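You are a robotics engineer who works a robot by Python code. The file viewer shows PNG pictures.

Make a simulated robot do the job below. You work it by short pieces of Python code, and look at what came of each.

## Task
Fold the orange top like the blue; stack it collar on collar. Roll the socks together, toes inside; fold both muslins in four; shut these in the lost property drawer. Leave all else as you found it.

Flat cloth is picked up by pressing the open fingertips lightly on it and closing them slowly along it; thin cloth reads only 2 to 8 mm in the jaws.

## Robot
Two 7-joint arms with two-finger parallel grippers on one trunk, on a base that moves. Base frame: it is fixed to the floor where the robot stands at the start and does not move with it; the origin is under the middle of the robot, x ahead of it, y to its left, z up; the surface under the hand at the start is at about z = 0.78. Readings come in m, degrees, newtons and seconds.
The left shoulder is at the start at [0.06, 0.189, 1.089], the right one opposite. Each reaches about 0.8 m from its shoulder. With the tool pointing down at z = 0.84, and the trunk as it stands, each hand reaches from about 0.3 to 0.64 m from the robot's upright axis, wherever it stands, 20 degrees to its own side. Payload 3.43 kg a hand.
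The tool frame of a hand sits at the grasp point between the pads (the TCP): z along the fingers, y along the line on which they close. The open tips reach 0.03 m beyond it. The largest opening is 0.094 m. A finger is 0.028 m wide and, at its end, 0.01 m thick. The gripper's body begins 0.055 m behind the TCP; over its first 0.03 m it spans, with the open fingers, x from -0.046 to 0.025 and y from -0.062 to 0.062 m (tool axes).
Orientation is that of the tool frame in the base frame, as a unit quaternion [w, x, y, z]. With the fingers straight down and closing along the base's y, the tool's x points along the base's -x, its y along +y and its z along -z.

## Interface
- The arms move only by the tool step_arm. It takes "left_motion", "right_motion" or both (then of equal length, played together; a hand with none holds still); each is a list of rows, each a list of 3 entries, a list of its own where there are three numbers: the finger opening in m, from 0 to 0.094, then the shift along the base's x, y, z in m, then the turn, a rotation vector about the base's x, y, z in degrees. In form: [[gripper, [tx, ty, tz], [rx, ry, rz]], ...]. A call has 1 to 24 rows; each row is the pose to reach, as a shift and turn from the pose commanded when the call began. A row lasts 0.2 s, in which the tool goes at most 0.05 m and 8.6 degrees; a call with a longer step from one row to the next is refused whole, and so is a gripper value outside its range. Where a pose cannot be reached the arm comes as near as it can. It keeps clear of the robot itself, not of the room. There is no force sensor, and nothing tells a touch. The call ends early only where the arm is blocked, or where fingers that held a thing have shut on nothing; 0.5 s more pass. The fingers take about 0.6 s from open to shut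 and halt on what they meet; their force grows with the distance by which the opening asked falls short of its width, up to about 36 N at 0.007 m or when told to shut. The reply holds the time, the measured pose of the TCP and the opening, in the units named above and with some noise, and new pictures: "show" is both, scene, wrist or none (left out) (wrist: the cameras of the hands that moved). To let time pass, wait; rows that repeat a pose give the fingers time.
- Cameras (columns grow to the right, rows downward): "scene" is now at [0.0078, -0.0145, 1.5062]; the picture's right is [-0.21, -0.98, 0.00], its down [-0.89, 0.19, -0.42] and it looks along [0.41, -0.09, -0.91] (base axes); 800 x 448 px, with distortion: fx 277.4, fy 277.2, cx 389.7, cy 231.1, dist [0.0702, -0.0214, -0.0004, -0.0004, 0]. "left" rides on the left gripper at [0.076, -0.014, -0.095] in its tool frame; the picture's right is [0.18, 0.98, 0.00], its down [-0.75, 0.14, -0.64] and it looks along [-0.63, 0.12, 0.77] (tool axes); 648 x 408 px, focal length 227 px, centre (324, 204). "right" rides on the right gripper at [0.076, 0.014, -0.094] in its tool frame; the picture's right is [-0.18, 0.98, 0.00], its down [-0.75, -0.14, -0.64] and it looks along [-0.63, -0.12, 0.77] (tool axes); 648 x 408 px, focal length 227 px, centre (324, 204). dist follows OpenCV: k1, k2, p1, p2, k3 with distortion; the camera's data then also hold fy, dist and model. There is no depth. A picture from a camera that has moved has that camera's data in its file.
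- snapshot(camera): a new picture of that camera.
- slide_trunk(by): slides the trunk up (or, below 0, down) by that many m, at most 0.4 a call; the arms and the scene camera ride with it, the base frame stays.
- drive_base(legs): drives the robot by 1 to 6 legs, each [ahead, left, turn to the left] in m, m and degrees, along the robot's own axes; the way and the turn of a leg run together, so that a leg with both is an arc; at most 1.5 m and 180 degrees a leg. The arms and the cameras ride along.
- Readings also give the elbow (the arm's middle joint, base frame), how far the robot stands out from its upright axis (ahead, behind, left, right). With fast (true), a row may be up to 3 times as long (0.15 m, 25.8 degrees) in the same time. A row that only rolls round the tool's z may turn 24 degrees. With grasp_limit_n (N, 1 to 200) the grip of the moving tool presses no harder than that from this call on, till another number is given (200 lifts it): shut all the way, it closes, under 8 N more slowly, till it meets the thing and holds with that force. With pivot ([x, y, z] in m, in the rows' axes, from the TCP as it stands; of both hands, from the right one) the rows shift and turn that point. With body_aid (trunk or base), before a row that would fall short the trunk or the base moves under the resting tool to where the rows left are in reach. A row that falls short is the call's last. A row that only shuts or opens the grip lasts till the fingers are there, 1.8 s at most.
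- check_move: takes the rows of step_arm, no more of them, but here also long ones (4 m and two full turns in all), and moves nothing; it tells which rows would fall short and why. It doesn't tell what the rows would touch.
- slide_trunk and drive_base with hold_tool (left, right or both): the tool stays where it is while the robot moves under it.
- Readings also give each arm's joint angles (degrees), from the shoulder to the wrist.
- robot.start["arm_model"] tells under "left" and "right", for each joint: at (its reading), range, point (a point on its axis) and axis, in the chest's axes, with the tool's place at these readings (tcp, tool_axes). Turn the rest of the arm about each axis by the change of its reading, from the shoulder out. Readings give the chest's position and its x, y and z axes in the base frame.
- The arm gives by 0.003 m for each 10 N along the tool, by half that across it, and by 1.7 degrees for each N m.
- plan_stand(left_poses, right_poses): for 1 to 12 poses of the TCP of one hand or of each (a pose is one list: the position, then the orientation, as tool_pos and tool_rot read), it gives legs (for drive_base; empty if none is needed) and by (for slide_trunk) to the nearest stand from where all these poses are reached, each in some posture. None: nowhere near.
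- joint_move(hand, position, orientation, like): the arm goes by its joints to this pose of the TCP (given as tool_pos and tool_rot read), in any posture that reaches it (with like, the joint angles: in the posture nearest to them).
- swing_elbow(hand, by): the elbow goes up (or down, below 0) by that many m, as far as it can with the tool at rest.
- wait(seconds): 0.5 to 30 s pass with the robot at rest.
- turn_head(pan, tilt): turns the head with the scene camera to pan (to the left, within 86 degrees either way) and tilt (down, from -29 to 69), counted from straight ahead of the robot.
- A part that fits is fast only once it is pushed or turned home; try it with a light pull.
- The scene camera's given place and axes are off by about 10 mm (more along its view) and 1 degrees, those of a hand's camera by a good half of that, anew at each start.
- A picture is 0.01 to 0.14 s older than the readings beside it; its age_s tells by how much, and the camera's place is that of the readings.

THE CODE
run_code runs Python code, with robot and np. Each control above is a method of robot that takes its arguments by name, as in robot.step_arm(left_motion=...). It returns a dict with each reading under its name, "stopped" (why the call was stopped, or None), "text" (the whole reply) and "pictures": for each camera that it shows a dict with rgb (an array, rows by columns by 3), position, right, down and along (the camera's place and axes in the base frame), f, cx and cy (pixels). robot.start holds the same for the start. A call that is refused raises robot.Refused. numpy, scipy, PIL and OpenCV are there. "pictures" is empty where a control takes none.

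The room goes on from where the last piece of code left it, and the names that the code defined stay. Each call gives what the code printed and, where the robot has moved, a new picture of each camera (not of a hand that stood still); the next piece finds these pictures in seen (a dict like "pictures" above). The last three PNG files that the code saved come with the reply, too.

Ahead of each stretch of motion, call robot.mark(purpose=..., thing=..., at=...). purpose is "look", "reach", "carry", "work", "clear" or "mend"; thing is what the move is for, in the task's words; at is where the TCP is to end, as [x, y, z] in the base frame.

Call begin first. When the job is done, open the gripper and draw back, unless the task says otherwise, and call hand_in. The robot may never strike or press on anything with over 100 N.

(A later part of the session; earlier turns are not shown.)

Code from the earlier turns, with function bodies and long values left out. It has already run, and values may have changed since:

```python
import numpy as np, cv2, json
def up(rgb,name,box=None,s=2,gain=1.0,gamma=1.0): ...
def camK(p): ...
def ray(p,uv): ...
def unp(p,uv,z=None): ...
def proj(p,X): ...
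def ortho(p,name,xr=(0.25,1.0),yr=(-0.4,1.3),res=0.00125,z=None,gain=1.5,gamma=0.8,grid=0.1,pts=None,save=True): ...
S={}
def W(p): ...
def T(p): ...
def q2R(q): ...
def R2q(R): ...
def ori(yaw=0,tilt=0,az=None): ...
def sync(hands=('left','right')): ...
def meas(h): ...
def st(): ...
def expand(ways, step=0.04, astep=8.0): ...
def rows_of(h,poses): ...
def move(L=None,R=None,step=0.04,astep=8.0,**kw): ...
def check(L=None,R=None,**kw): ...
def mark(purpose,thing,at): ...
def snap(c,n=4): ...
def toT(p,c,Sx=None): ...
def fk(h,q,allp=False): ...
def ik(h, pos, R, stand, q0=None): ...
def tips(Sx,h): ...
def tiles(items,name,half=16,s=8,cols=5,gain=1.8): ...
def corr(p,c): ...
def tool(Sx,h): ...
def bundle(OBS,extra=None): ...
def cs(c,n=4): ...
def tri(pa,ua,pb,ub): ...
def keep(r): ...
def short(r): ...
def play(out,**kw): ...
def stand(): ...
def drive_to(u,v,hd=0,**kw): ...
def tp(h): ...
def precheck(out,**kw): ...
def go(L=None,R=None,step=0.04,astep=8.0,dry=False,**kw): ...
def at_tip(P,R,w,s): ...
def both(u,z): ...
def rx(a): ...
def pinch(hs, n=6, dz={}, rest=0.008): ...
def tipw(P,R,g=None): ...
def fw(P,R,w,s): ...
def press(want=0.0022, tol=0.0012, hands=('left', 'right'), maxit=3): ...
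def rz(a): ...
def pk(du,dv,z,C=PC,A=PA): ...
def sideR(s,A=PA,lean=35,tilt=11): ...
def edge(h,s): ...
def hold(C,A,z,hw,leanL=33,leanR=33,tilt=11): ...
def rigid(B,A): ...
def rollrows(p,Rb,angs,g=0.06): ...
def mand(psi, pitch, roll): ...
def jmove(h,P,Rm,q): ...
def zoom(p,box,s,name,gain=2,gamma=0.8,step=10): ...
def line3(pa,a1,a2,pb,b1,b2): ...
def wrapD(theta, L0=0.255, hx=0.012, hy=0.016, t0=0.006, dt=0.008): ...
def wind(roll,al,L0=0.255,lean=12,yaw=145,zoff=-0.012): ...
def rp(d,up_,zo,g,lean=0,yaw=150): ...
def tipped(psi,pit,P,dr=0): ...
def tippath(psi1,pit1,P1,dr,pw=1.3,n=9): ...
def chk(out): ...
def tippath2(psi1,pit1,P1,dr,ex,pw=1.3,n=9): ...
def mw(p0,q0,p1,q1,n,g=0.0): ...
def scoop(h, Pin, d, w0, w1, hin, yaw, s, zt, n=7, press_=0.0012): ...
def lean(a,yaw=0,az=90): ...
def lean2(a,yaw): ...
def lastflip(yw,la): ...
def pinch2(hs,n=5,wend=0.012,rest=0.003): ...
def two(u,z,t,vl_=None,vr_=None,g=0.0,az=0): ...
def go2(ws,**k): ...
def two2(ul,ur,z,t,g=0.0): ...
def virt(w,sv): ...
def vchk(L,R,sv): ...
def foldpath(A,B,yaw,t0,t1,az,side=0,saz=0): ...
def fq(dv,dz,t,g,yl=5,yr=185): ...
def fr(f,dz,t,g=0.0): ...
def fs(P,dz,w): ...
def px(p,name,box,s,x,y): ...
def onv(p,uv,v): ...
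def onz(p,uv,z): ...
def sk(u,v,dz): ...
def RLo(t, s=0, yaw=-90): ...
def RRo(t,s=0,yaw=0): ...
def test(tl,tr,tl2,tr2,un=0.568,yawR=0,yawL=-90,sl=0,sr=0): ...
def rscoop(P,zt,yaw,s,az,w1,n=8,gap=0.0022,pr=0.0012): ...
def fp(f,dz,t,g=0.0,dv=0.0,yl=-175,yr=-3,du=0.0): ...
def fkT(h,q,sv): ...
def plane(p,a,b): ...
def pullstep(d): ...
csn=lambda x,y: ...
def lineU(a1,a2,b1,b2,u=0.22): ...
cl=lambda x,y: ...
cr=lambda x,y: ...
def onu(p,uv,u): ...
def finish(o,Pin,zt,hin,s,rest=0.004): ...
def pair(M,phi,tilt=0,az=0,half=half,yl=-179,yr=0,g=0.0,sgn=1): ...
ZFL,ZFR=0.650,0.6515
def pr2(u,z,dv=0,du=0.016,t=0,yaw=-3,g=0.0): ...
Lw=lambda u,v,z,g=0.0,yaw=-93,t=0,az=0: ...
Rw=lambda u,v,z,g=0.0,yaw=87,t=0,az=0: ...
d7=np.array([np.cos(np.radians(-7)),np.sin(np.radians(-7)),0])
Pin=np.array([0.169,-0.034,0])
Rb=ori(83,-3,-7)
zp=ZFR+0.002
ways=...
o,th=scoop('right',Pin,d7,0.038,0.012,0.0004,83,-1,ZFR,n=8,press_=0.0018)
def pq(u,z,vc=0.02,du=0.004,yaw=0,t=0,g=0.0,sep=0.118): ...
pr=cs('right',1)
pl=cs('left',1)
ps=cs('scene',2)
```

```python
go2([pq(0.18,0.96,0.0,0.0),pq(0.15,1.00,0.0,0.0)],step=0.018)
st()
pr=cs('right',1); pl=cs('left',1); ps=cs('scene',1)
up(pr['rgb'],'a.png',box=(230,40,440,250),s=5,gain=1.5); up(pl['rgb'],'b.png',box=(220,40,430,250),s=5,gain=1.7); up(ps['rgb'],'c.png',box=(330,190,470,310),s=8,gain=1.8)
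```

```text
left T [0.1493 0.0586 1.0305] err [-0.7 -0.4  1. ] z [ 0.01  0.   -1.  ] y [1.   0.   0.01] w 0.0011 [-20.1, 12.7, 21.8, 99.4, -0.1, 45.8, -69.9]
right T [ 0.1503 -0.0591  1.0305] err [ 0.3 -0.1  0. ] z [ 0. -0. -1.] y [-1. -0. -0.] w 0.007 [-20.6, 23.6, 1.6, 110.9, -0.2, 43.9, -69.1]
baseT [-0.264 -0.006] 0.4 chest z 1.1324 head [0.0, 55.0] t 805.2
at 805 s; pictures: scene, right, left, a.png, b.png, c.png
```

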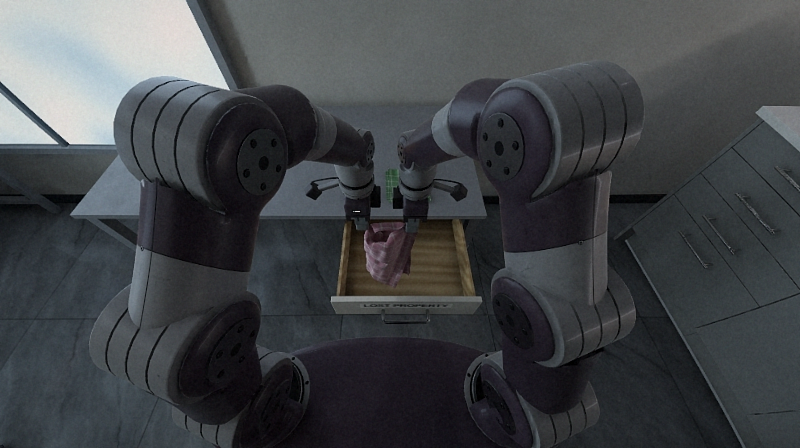

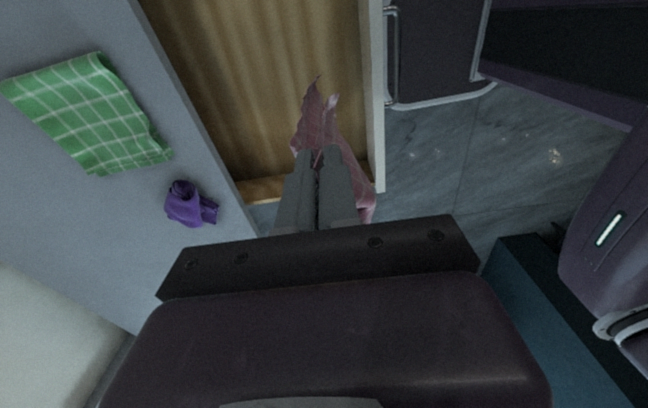

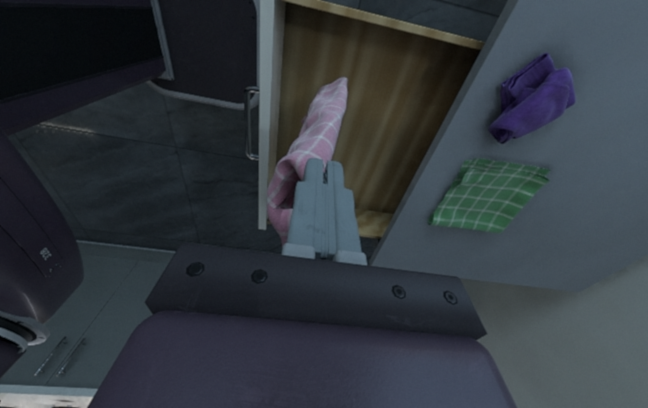

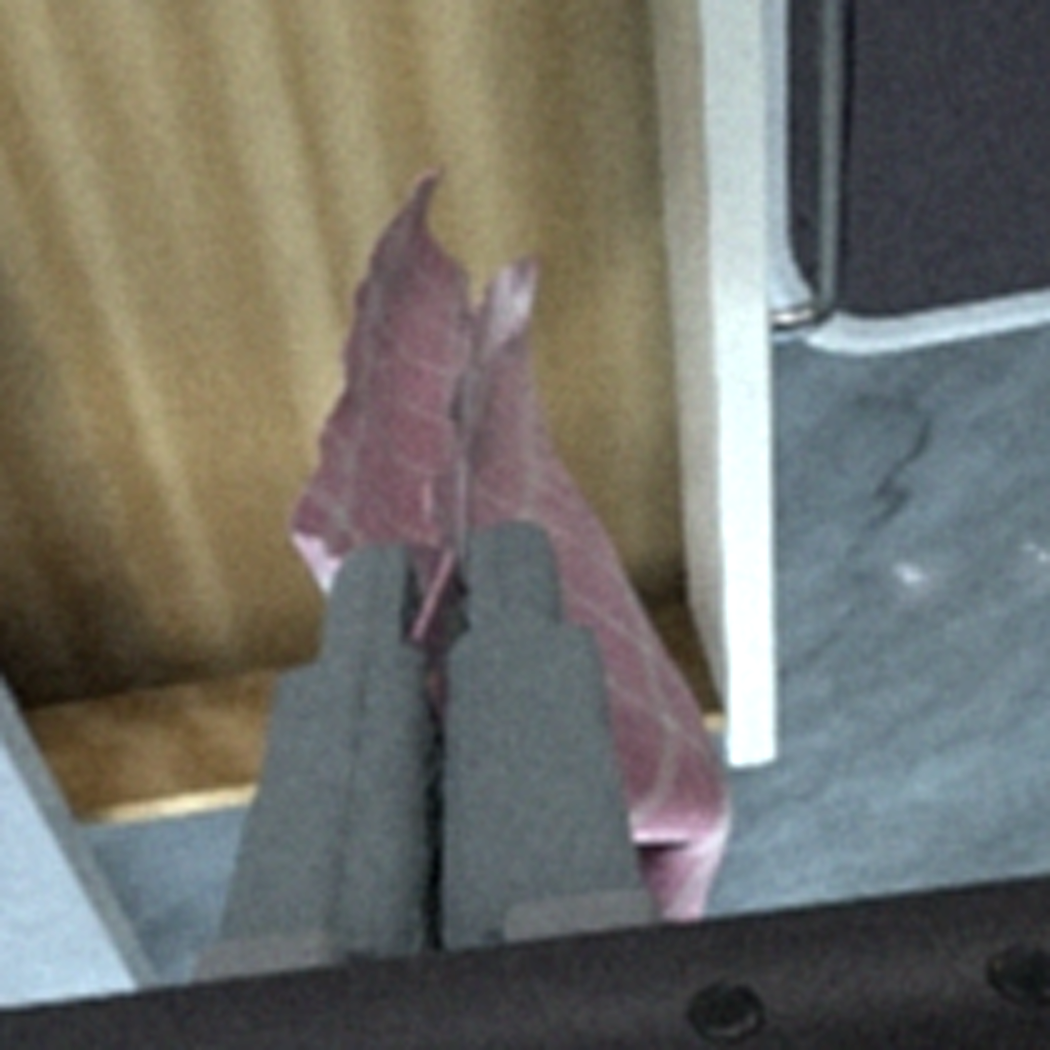

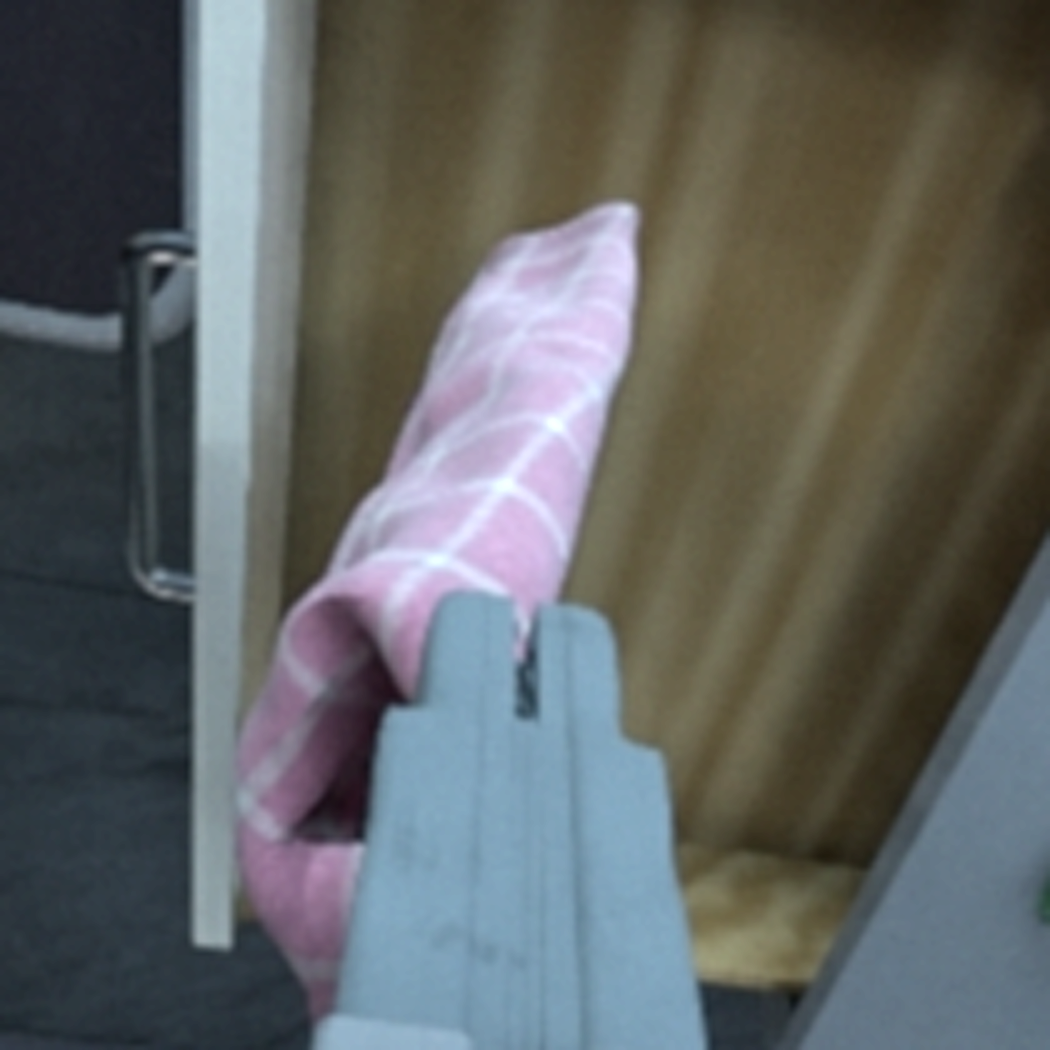

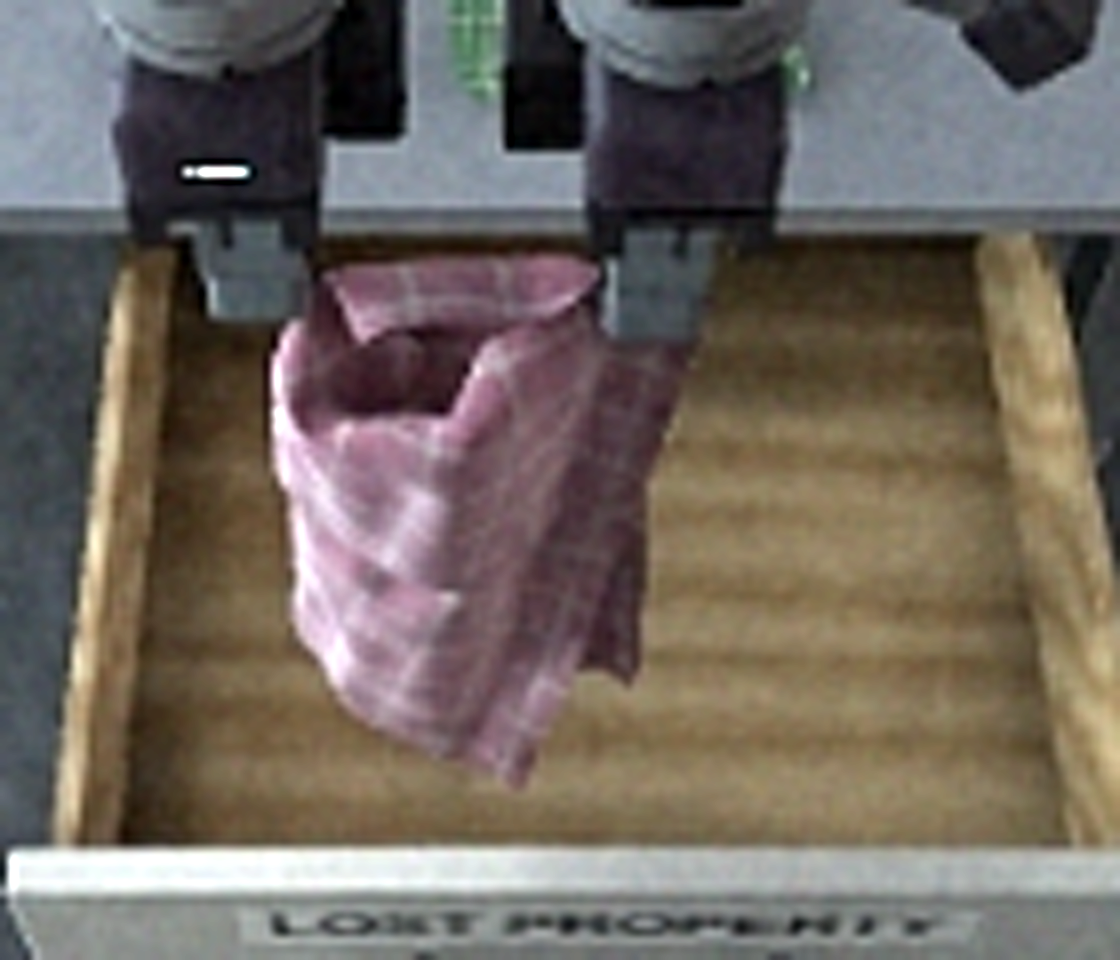

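```python
import inspect
st()
for c in ['scene','left','right']:
    p=cs(c,1)
    from PIL import Image
    Image.fromarray(p['rgb']).resize((p['rgb'].shape[1]*2,p['rgb'].shape[0]*2),Image.LANCZOS).save(f'cur_{c}.png')
```

```text
left T [0.1493 0.0586 1.0305] err [-0.7 -0.4  1. ] z [ 0.01  0.   -1.  ] y [1.   0.   0.01] w 0.0011 [-20.1, 12.7, 21.8, 99.4, -0.1, 45.8, -69.9]
right T [ 0.1503 -0.0591  1.0305] err [ 0.3 -0.1  0. ] z [ 0. -0. -1.] y [-1. -0. -0.] w 0.007 [-20.6, 23.6, 1.6, 110.9, -0.2, 43.9, -69.1]
baseT [-0.264 -0.006] 0.4 chest z 1.1324 head [0.0, 55.0] t 805.2
at 808 s; pictures: cur_scene.png, cur_left.png, cur_right.png
```

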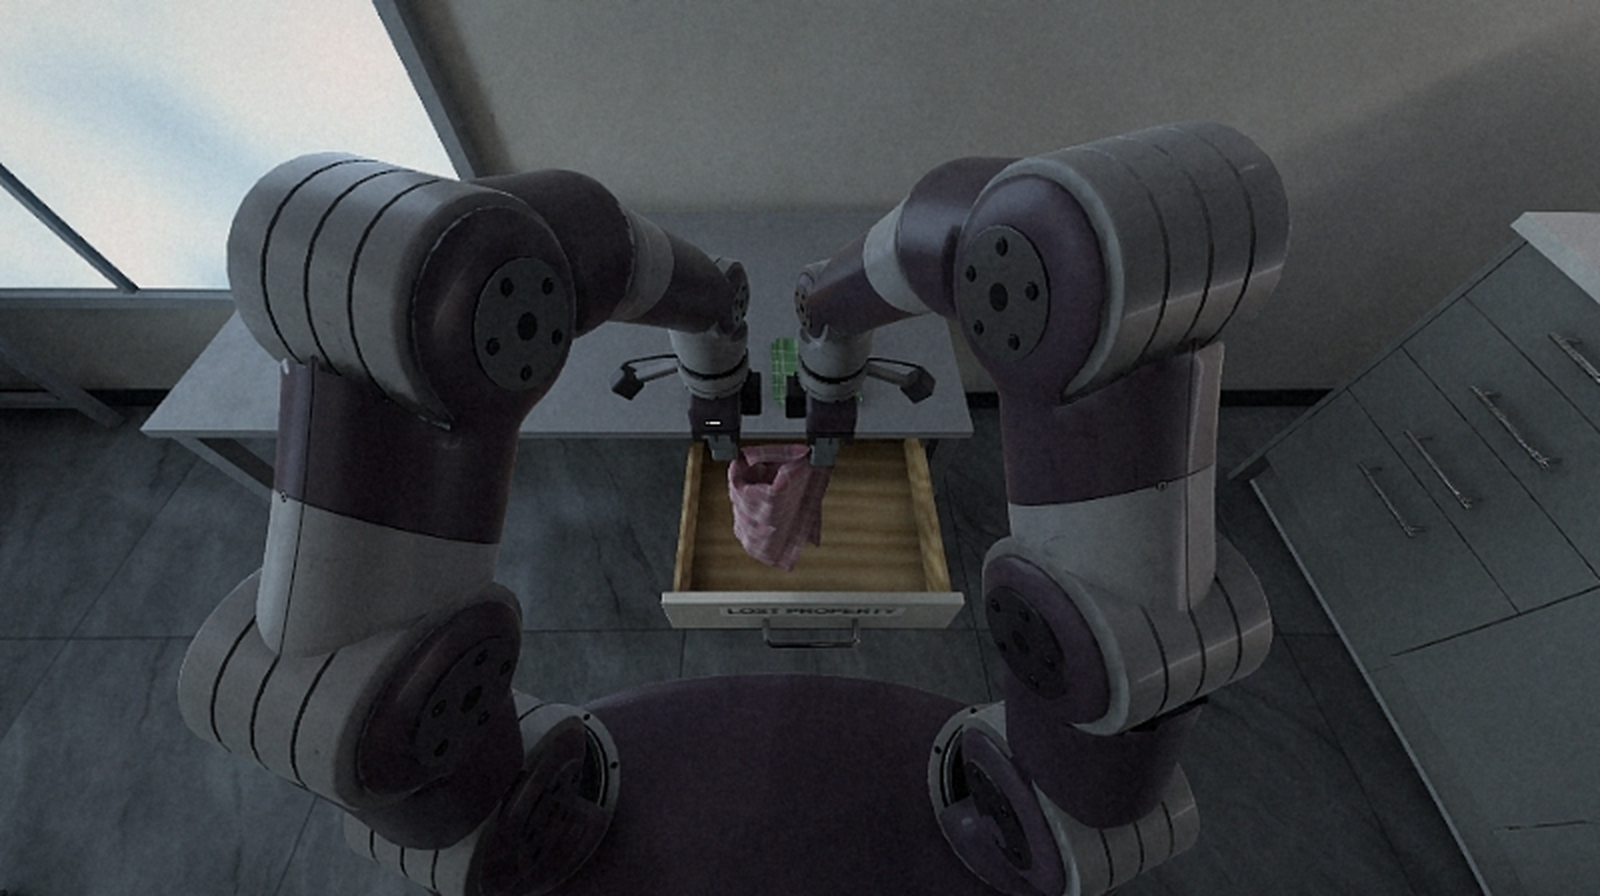

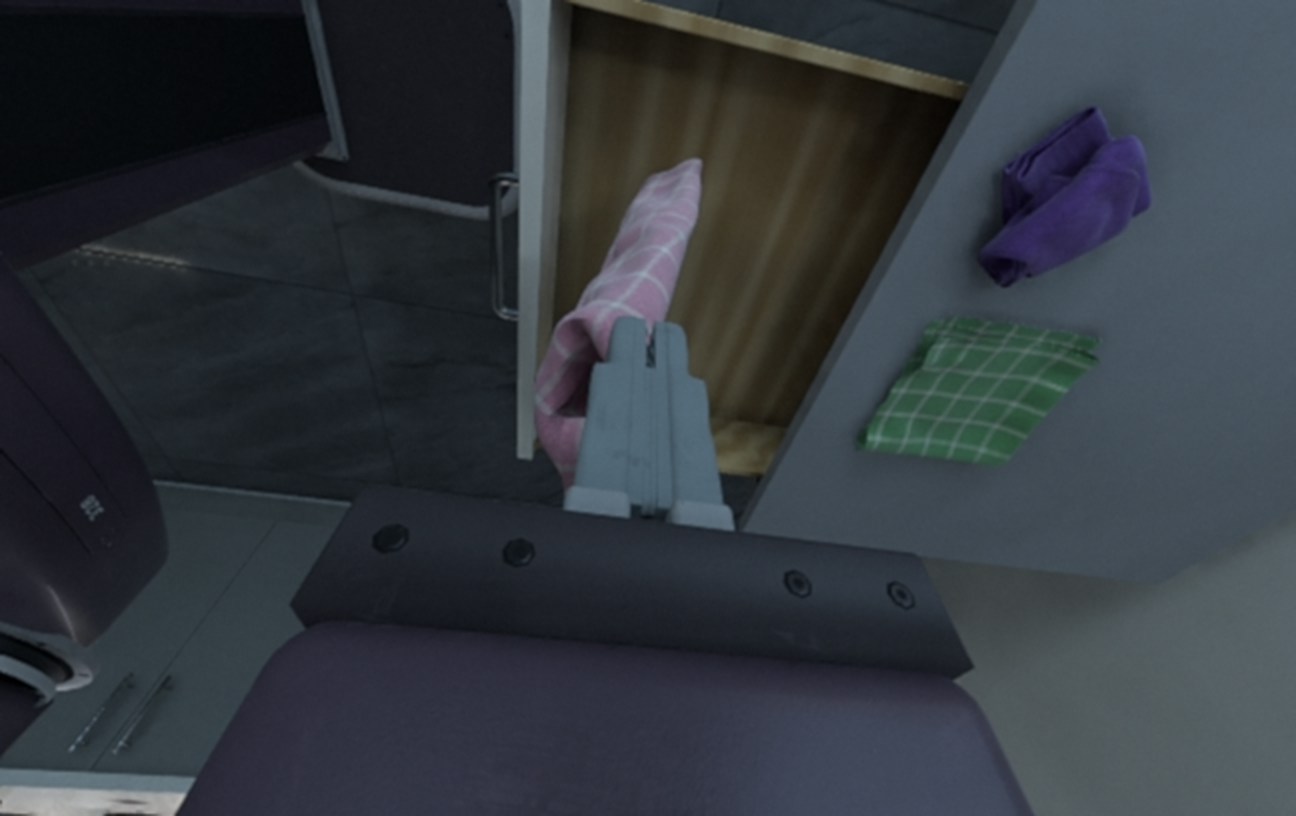

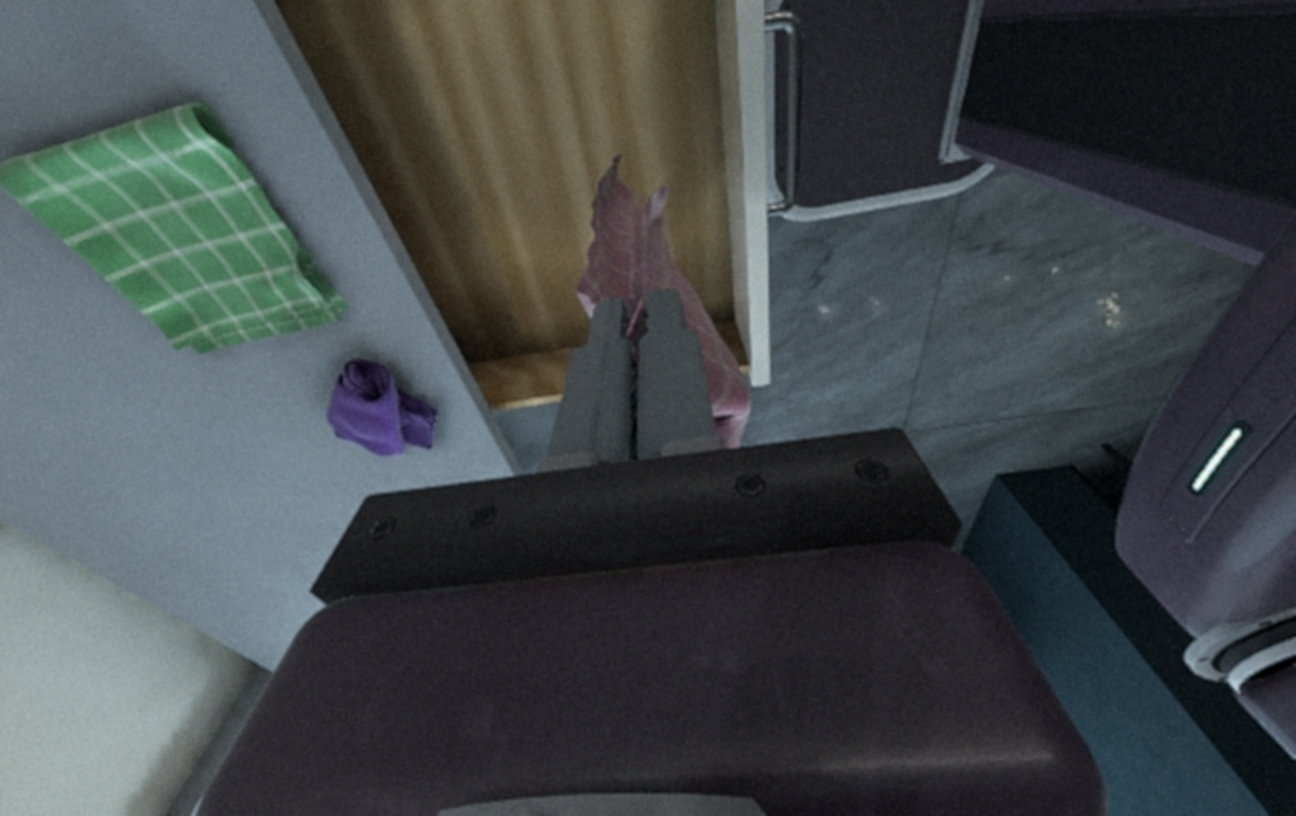

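```python
ps=cs('scene',6); pl=cs('left',4); pr=cs('right',4)
up(ps['rgb'],'a.png',(340,200,440,300),9,gain=1.9,gamma=0.9)
up(pl['rgb'],'b.png',(240,60,380,260),5,gain=1.5)
up(pr['rgb'],'c.png',(260,60,400,240),5,gain=1.7)
```

```text
at 808 s; pictures: a.png, b.png, c.png
```

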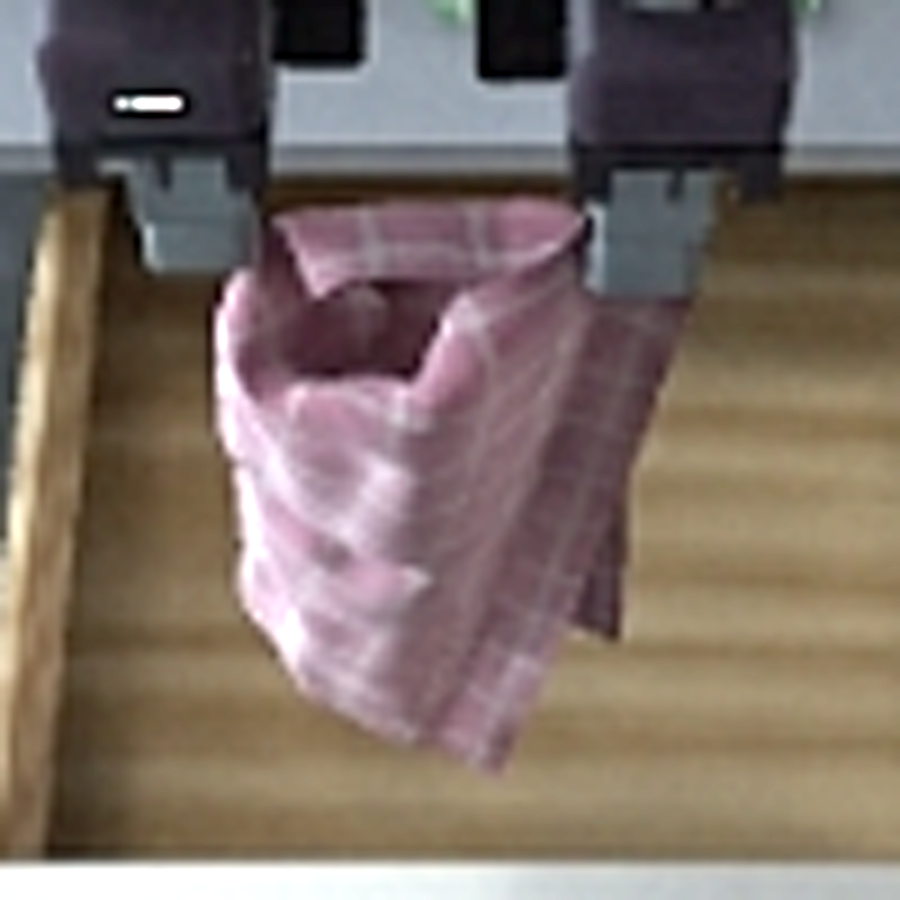

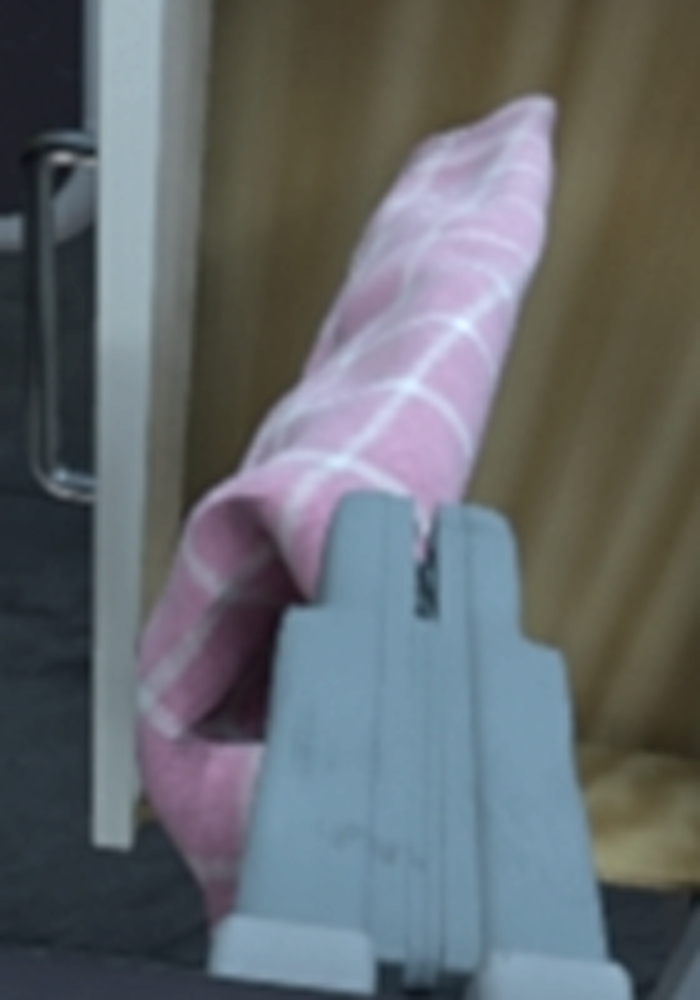

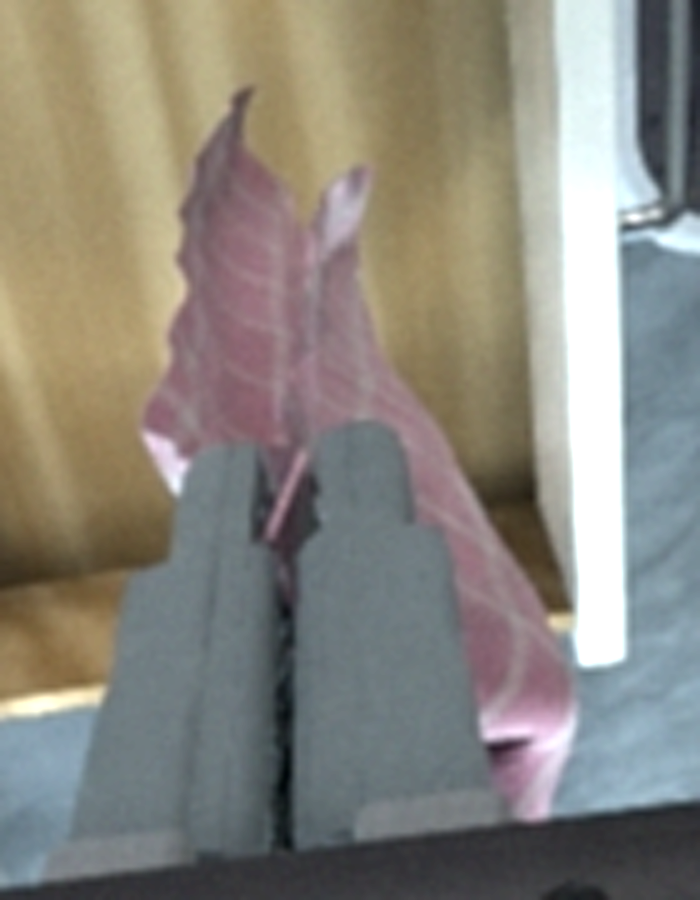

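```python
from scipy.interpolate import CubicSpline, PchipInterpolator
def smooth_path(pts,n,ease=True):
    pts=np.array(pts,float); d=np.r_[0,np.cumsum(np.linalg.norm(np.diff(pts[:,:3] if pts.shape[1]>2 else pts,axis=0),axis=1))]
    c=PchipInterpolator(d,pts); s=np.linspace(0,1,n+1)[1:]
    if ease: s=0.5*(s)+0.5*(1-np.cos(np.pi*s))/2
    return c(s*d[-1])
A=smooth_path([(0.15,1.00,0.0),(0.14,1.05,0.003),(0.10,1.075,0.01),(0.04,1.075,0.02),(0.02,1.06,0.02),(0.02,1.02,0.02)],12)
B=smooth_path([(0.02,1.02,0.02),(0.07,0.975,0.02),(0.13,0.955,0.02),(0.18,0.925,0.02),(0.225,0.88,0.02),(0.255,0.84,0.02),(0.285,0.817,0.02)],16)
wa=[pq(u,z,v,0.0) for u,z,v in A]; wb=[pq(u,z,v,0.0) for u,z,v in B]
print(go2(wa,dry=True)); print(go2(wa+wb,dry=True))
C=[(0.27,0.81),(0.22,0.79),(0.17,0.74),(0.13,0.68),(0.125,0.665)]
print(go2(wa+wb+[pq(u,z,0.02,0.0) for u,z in C],dry=True))
```

```text
ok
True
ok
True
ok
True
at 808 s; pictures: scene
```

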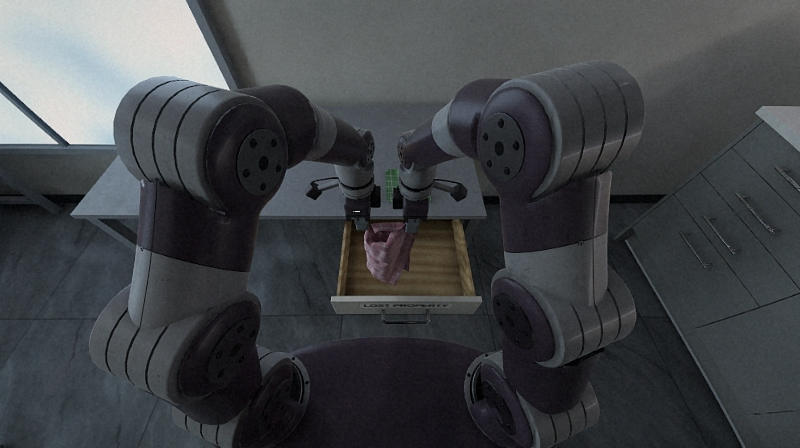

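```python
mark('mend','pink muslin',[0.02,0.02,1.05])
go2(wa,step=0.048); st()
ps=cs('scene',1); pl=cs('left',1); pr=cs('right',1)
up(ps['rgb'],'a.png',(320,220,460,360),6,gain=1.9,gamma=0.9)
up(pl['rgb'],'b.png',(200,40,440,280),4,gain=1.5)
up(pr['rgb'],'c.png',(200,40,440,280),4,gain=1.7)
```

```text
left T [0.0191 0.0796 1.0502] err [-0.9  0.6  0.7] z [ 0.  0. -1.] y [1. 0. 0.] w 0.0011 [-26.0, -4.2, 13.8, 131.7, -0.1, 38.6, -64.0]
right T [ 0.02   -0.0387  1.0508] err [0.  0.3 0.3] z [-0.  0. -1.] y [-1. -0.  0.] w 0.007 [-34.4, 0.7, 11.5, 128.2, 0.1, 39.7, -55.4]
baseT [-0.264 -0.006] 0.4 chest z 1.1356 head [0.0, 55.0] t 811.0
at 811 s; pictures: scene, right, left, a.png, b.png, c.png
```

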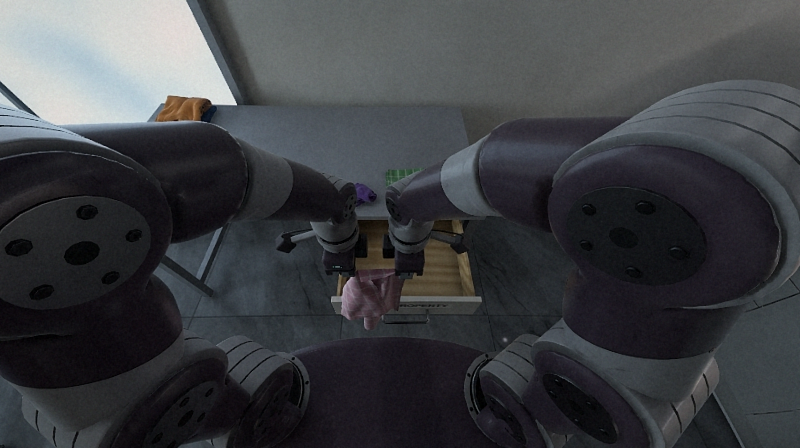

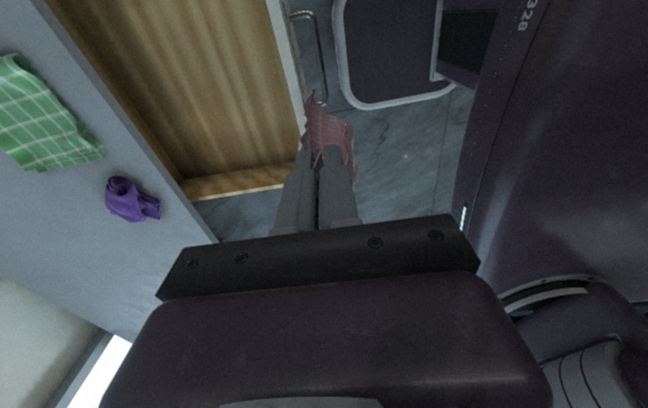

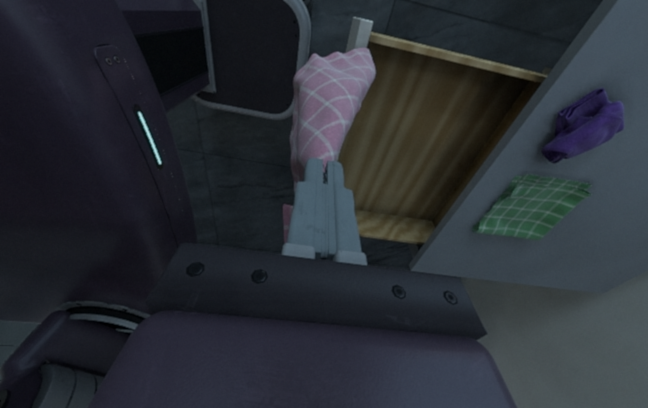

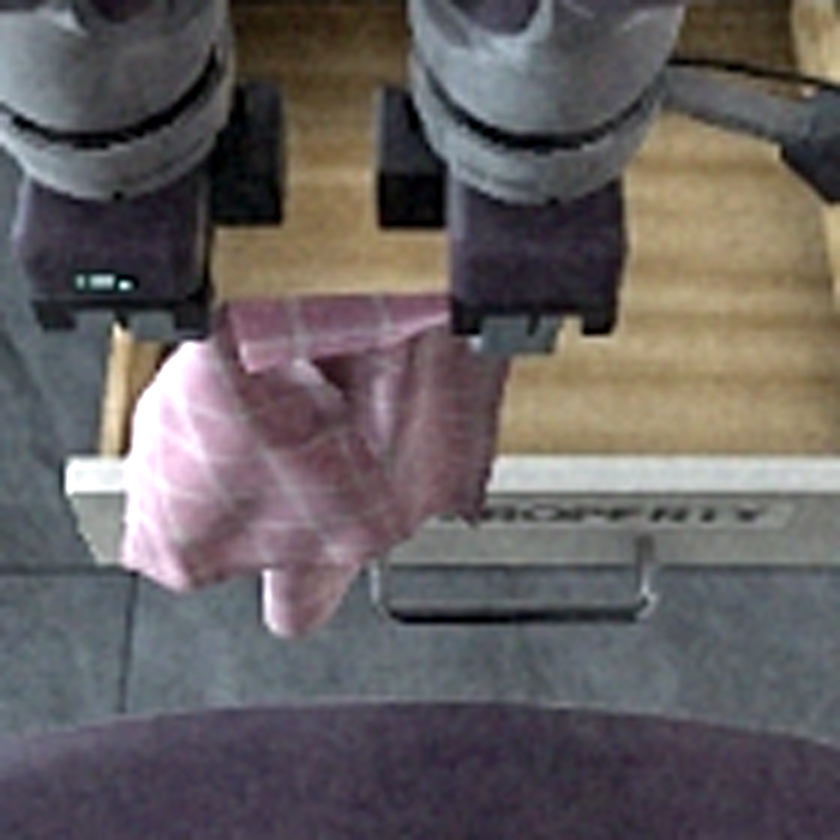

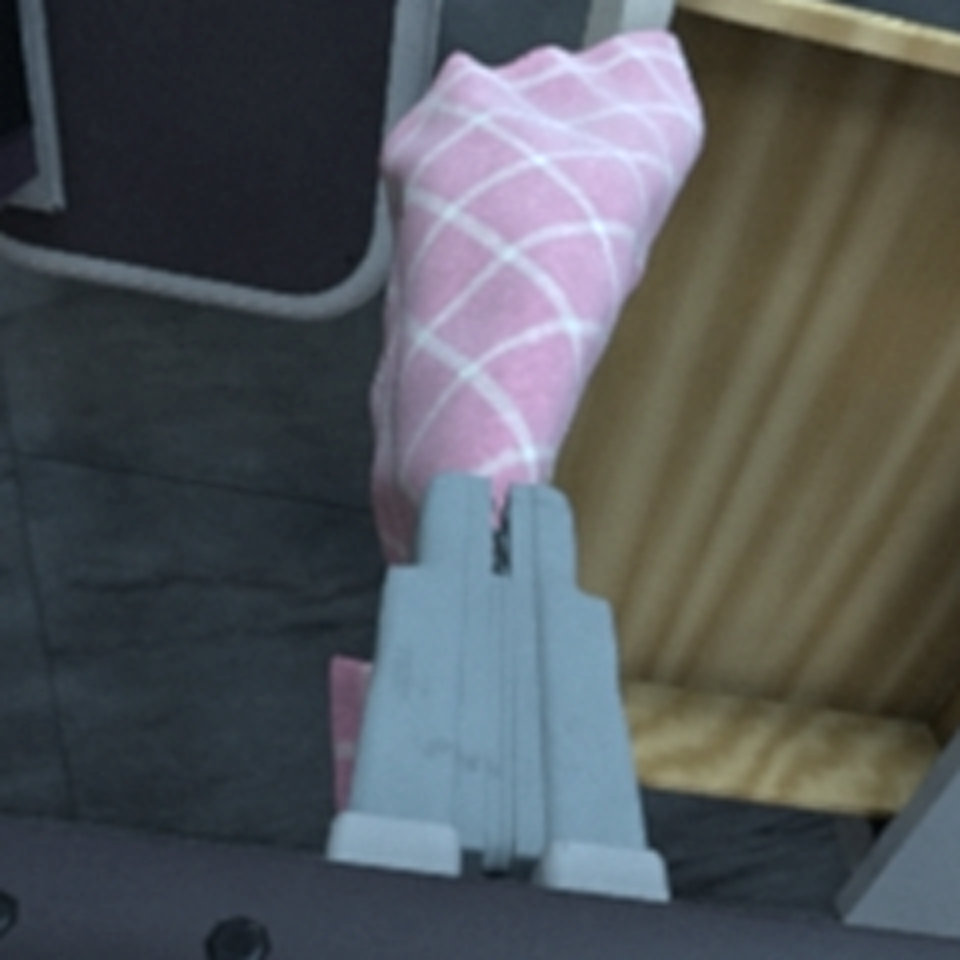

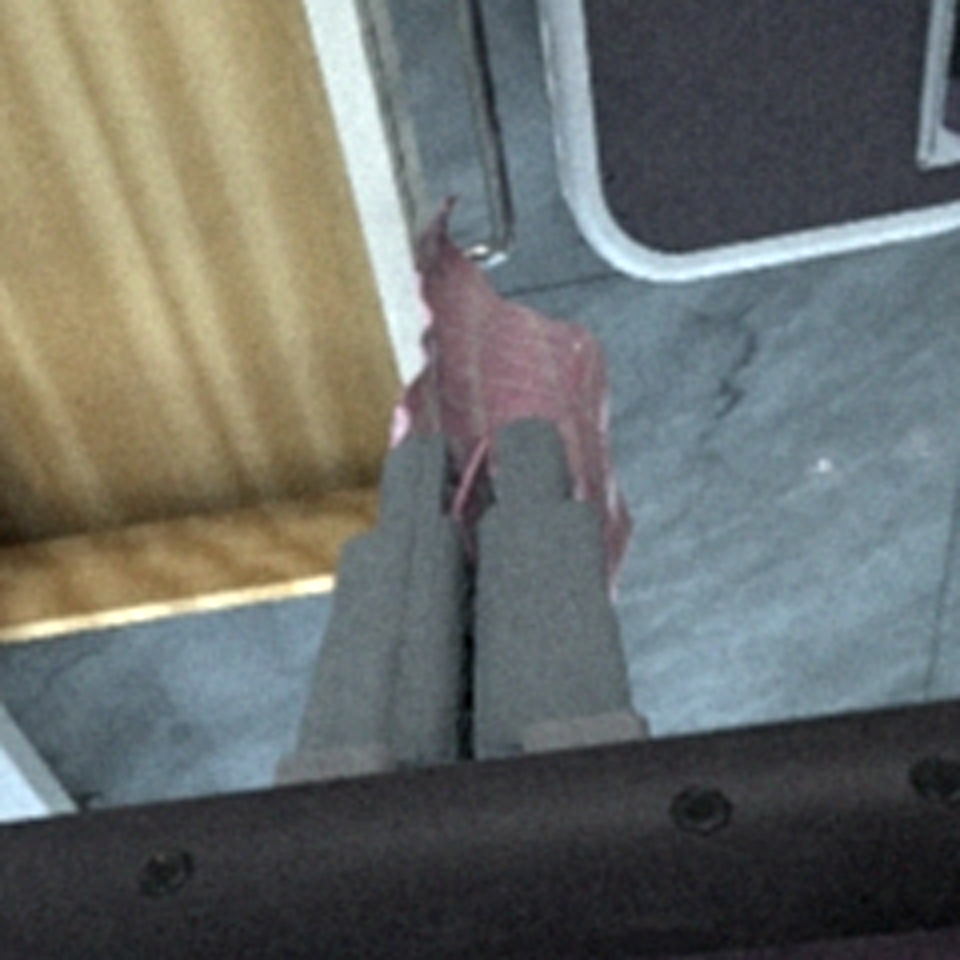

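```python
ps=cs('scene',4); pl=cs('left',2); pr=cs('right',2)
up(ps['rgb'],'a.png',(320,220,460,360),6,gain=1.9,gamma=0.9)
up(pl['rgb'],'b.png',(200,20,440,260),4,gain=1.5)
up(pr['rgb'],'c.png',(200,40,440,280),4,gain=1.7)
print(S['text'][:1500] if isinstance(S,dict) and 'text' in S else type(S))
```

```text
<class 'dict'>
at 814 s; pictures: a.png, b.png, c.png
```

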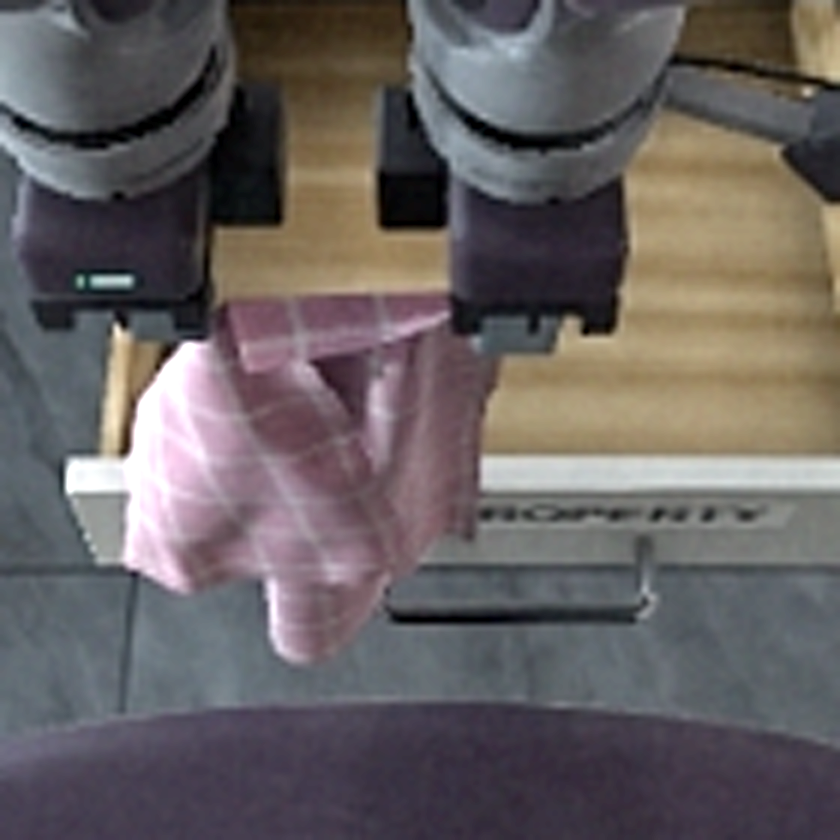

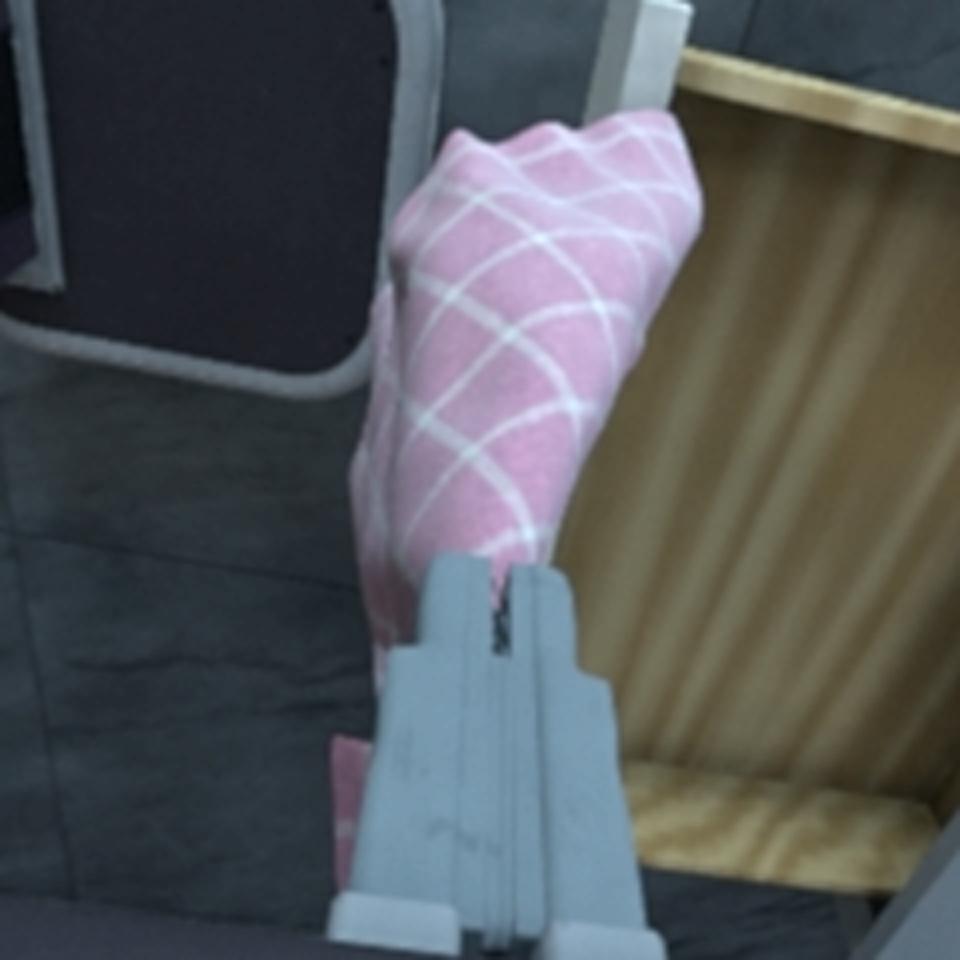

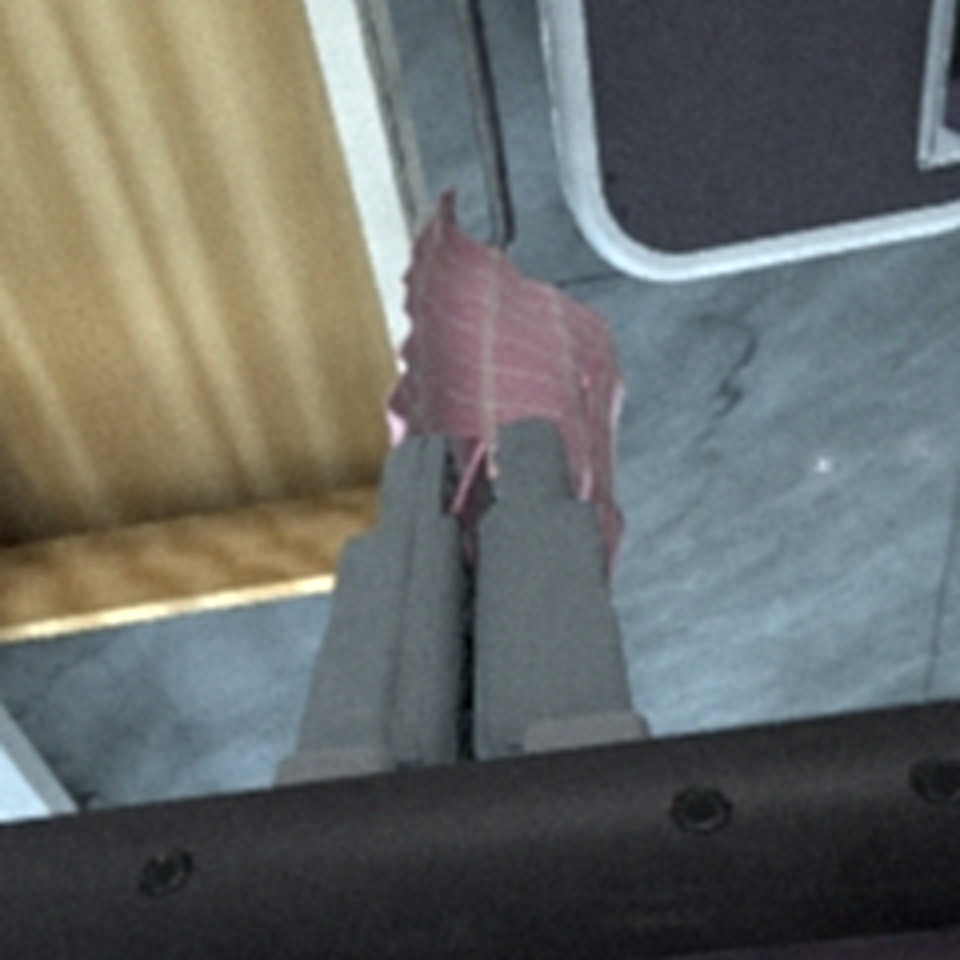

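```python
mark('mend','pink muslin',[0.29,-0.06,0.73])
B=smooth_path([(0.02,1.02,0.02),(0.06,0.975,-0.02),(0.12,0.94,-0.05),(0.18,0.89,-0.06),(0.225,0.83,-0.06),(0.26,0.77,-0.06),(0.29,0.705,-0.06)],18)
go2([pq(u,z,v,0.0) for u,z,v in B],step=0.048); st()
ps=cs('scene',2); pl=cs('left',1); pr=cs('right',1)
up(ps['rgb'],'a.png',(320,190,490,330),6,gain=1.9,gamma=0.9)
up(pl['rgb'],'b.png',None,2,gain=1.6)
up(pr['rgb'],'c.png',None,2,gain=1.7)
```

```text
left T [ 0.2899 -0.0014  0.7344] err [-0.1 -0.4 -0.1] z [ 0.  0. -1.] y [1. 0. 0.] w 0.0011 [-21.1, 84.1, 5.7, 48.0, -0.1, 42.1, -68.9]
right T [ 0.2905 -0.1198  0.735 ] err [ 0.5 -0.8 -0.5] z [-0. -0. -1.] y [-1. -0.  0.] w 0.0067 [-8.3, 76.9, 9.8, 59.3, -0.3, 34.0, -81.3]
baseT [-0.264 -0.006] 0.4 chest z 1.1355 head [0.0, 55.0] t 817.8
at 818 s; pictures: scene, right, left, a.png, b.png, c.png
```

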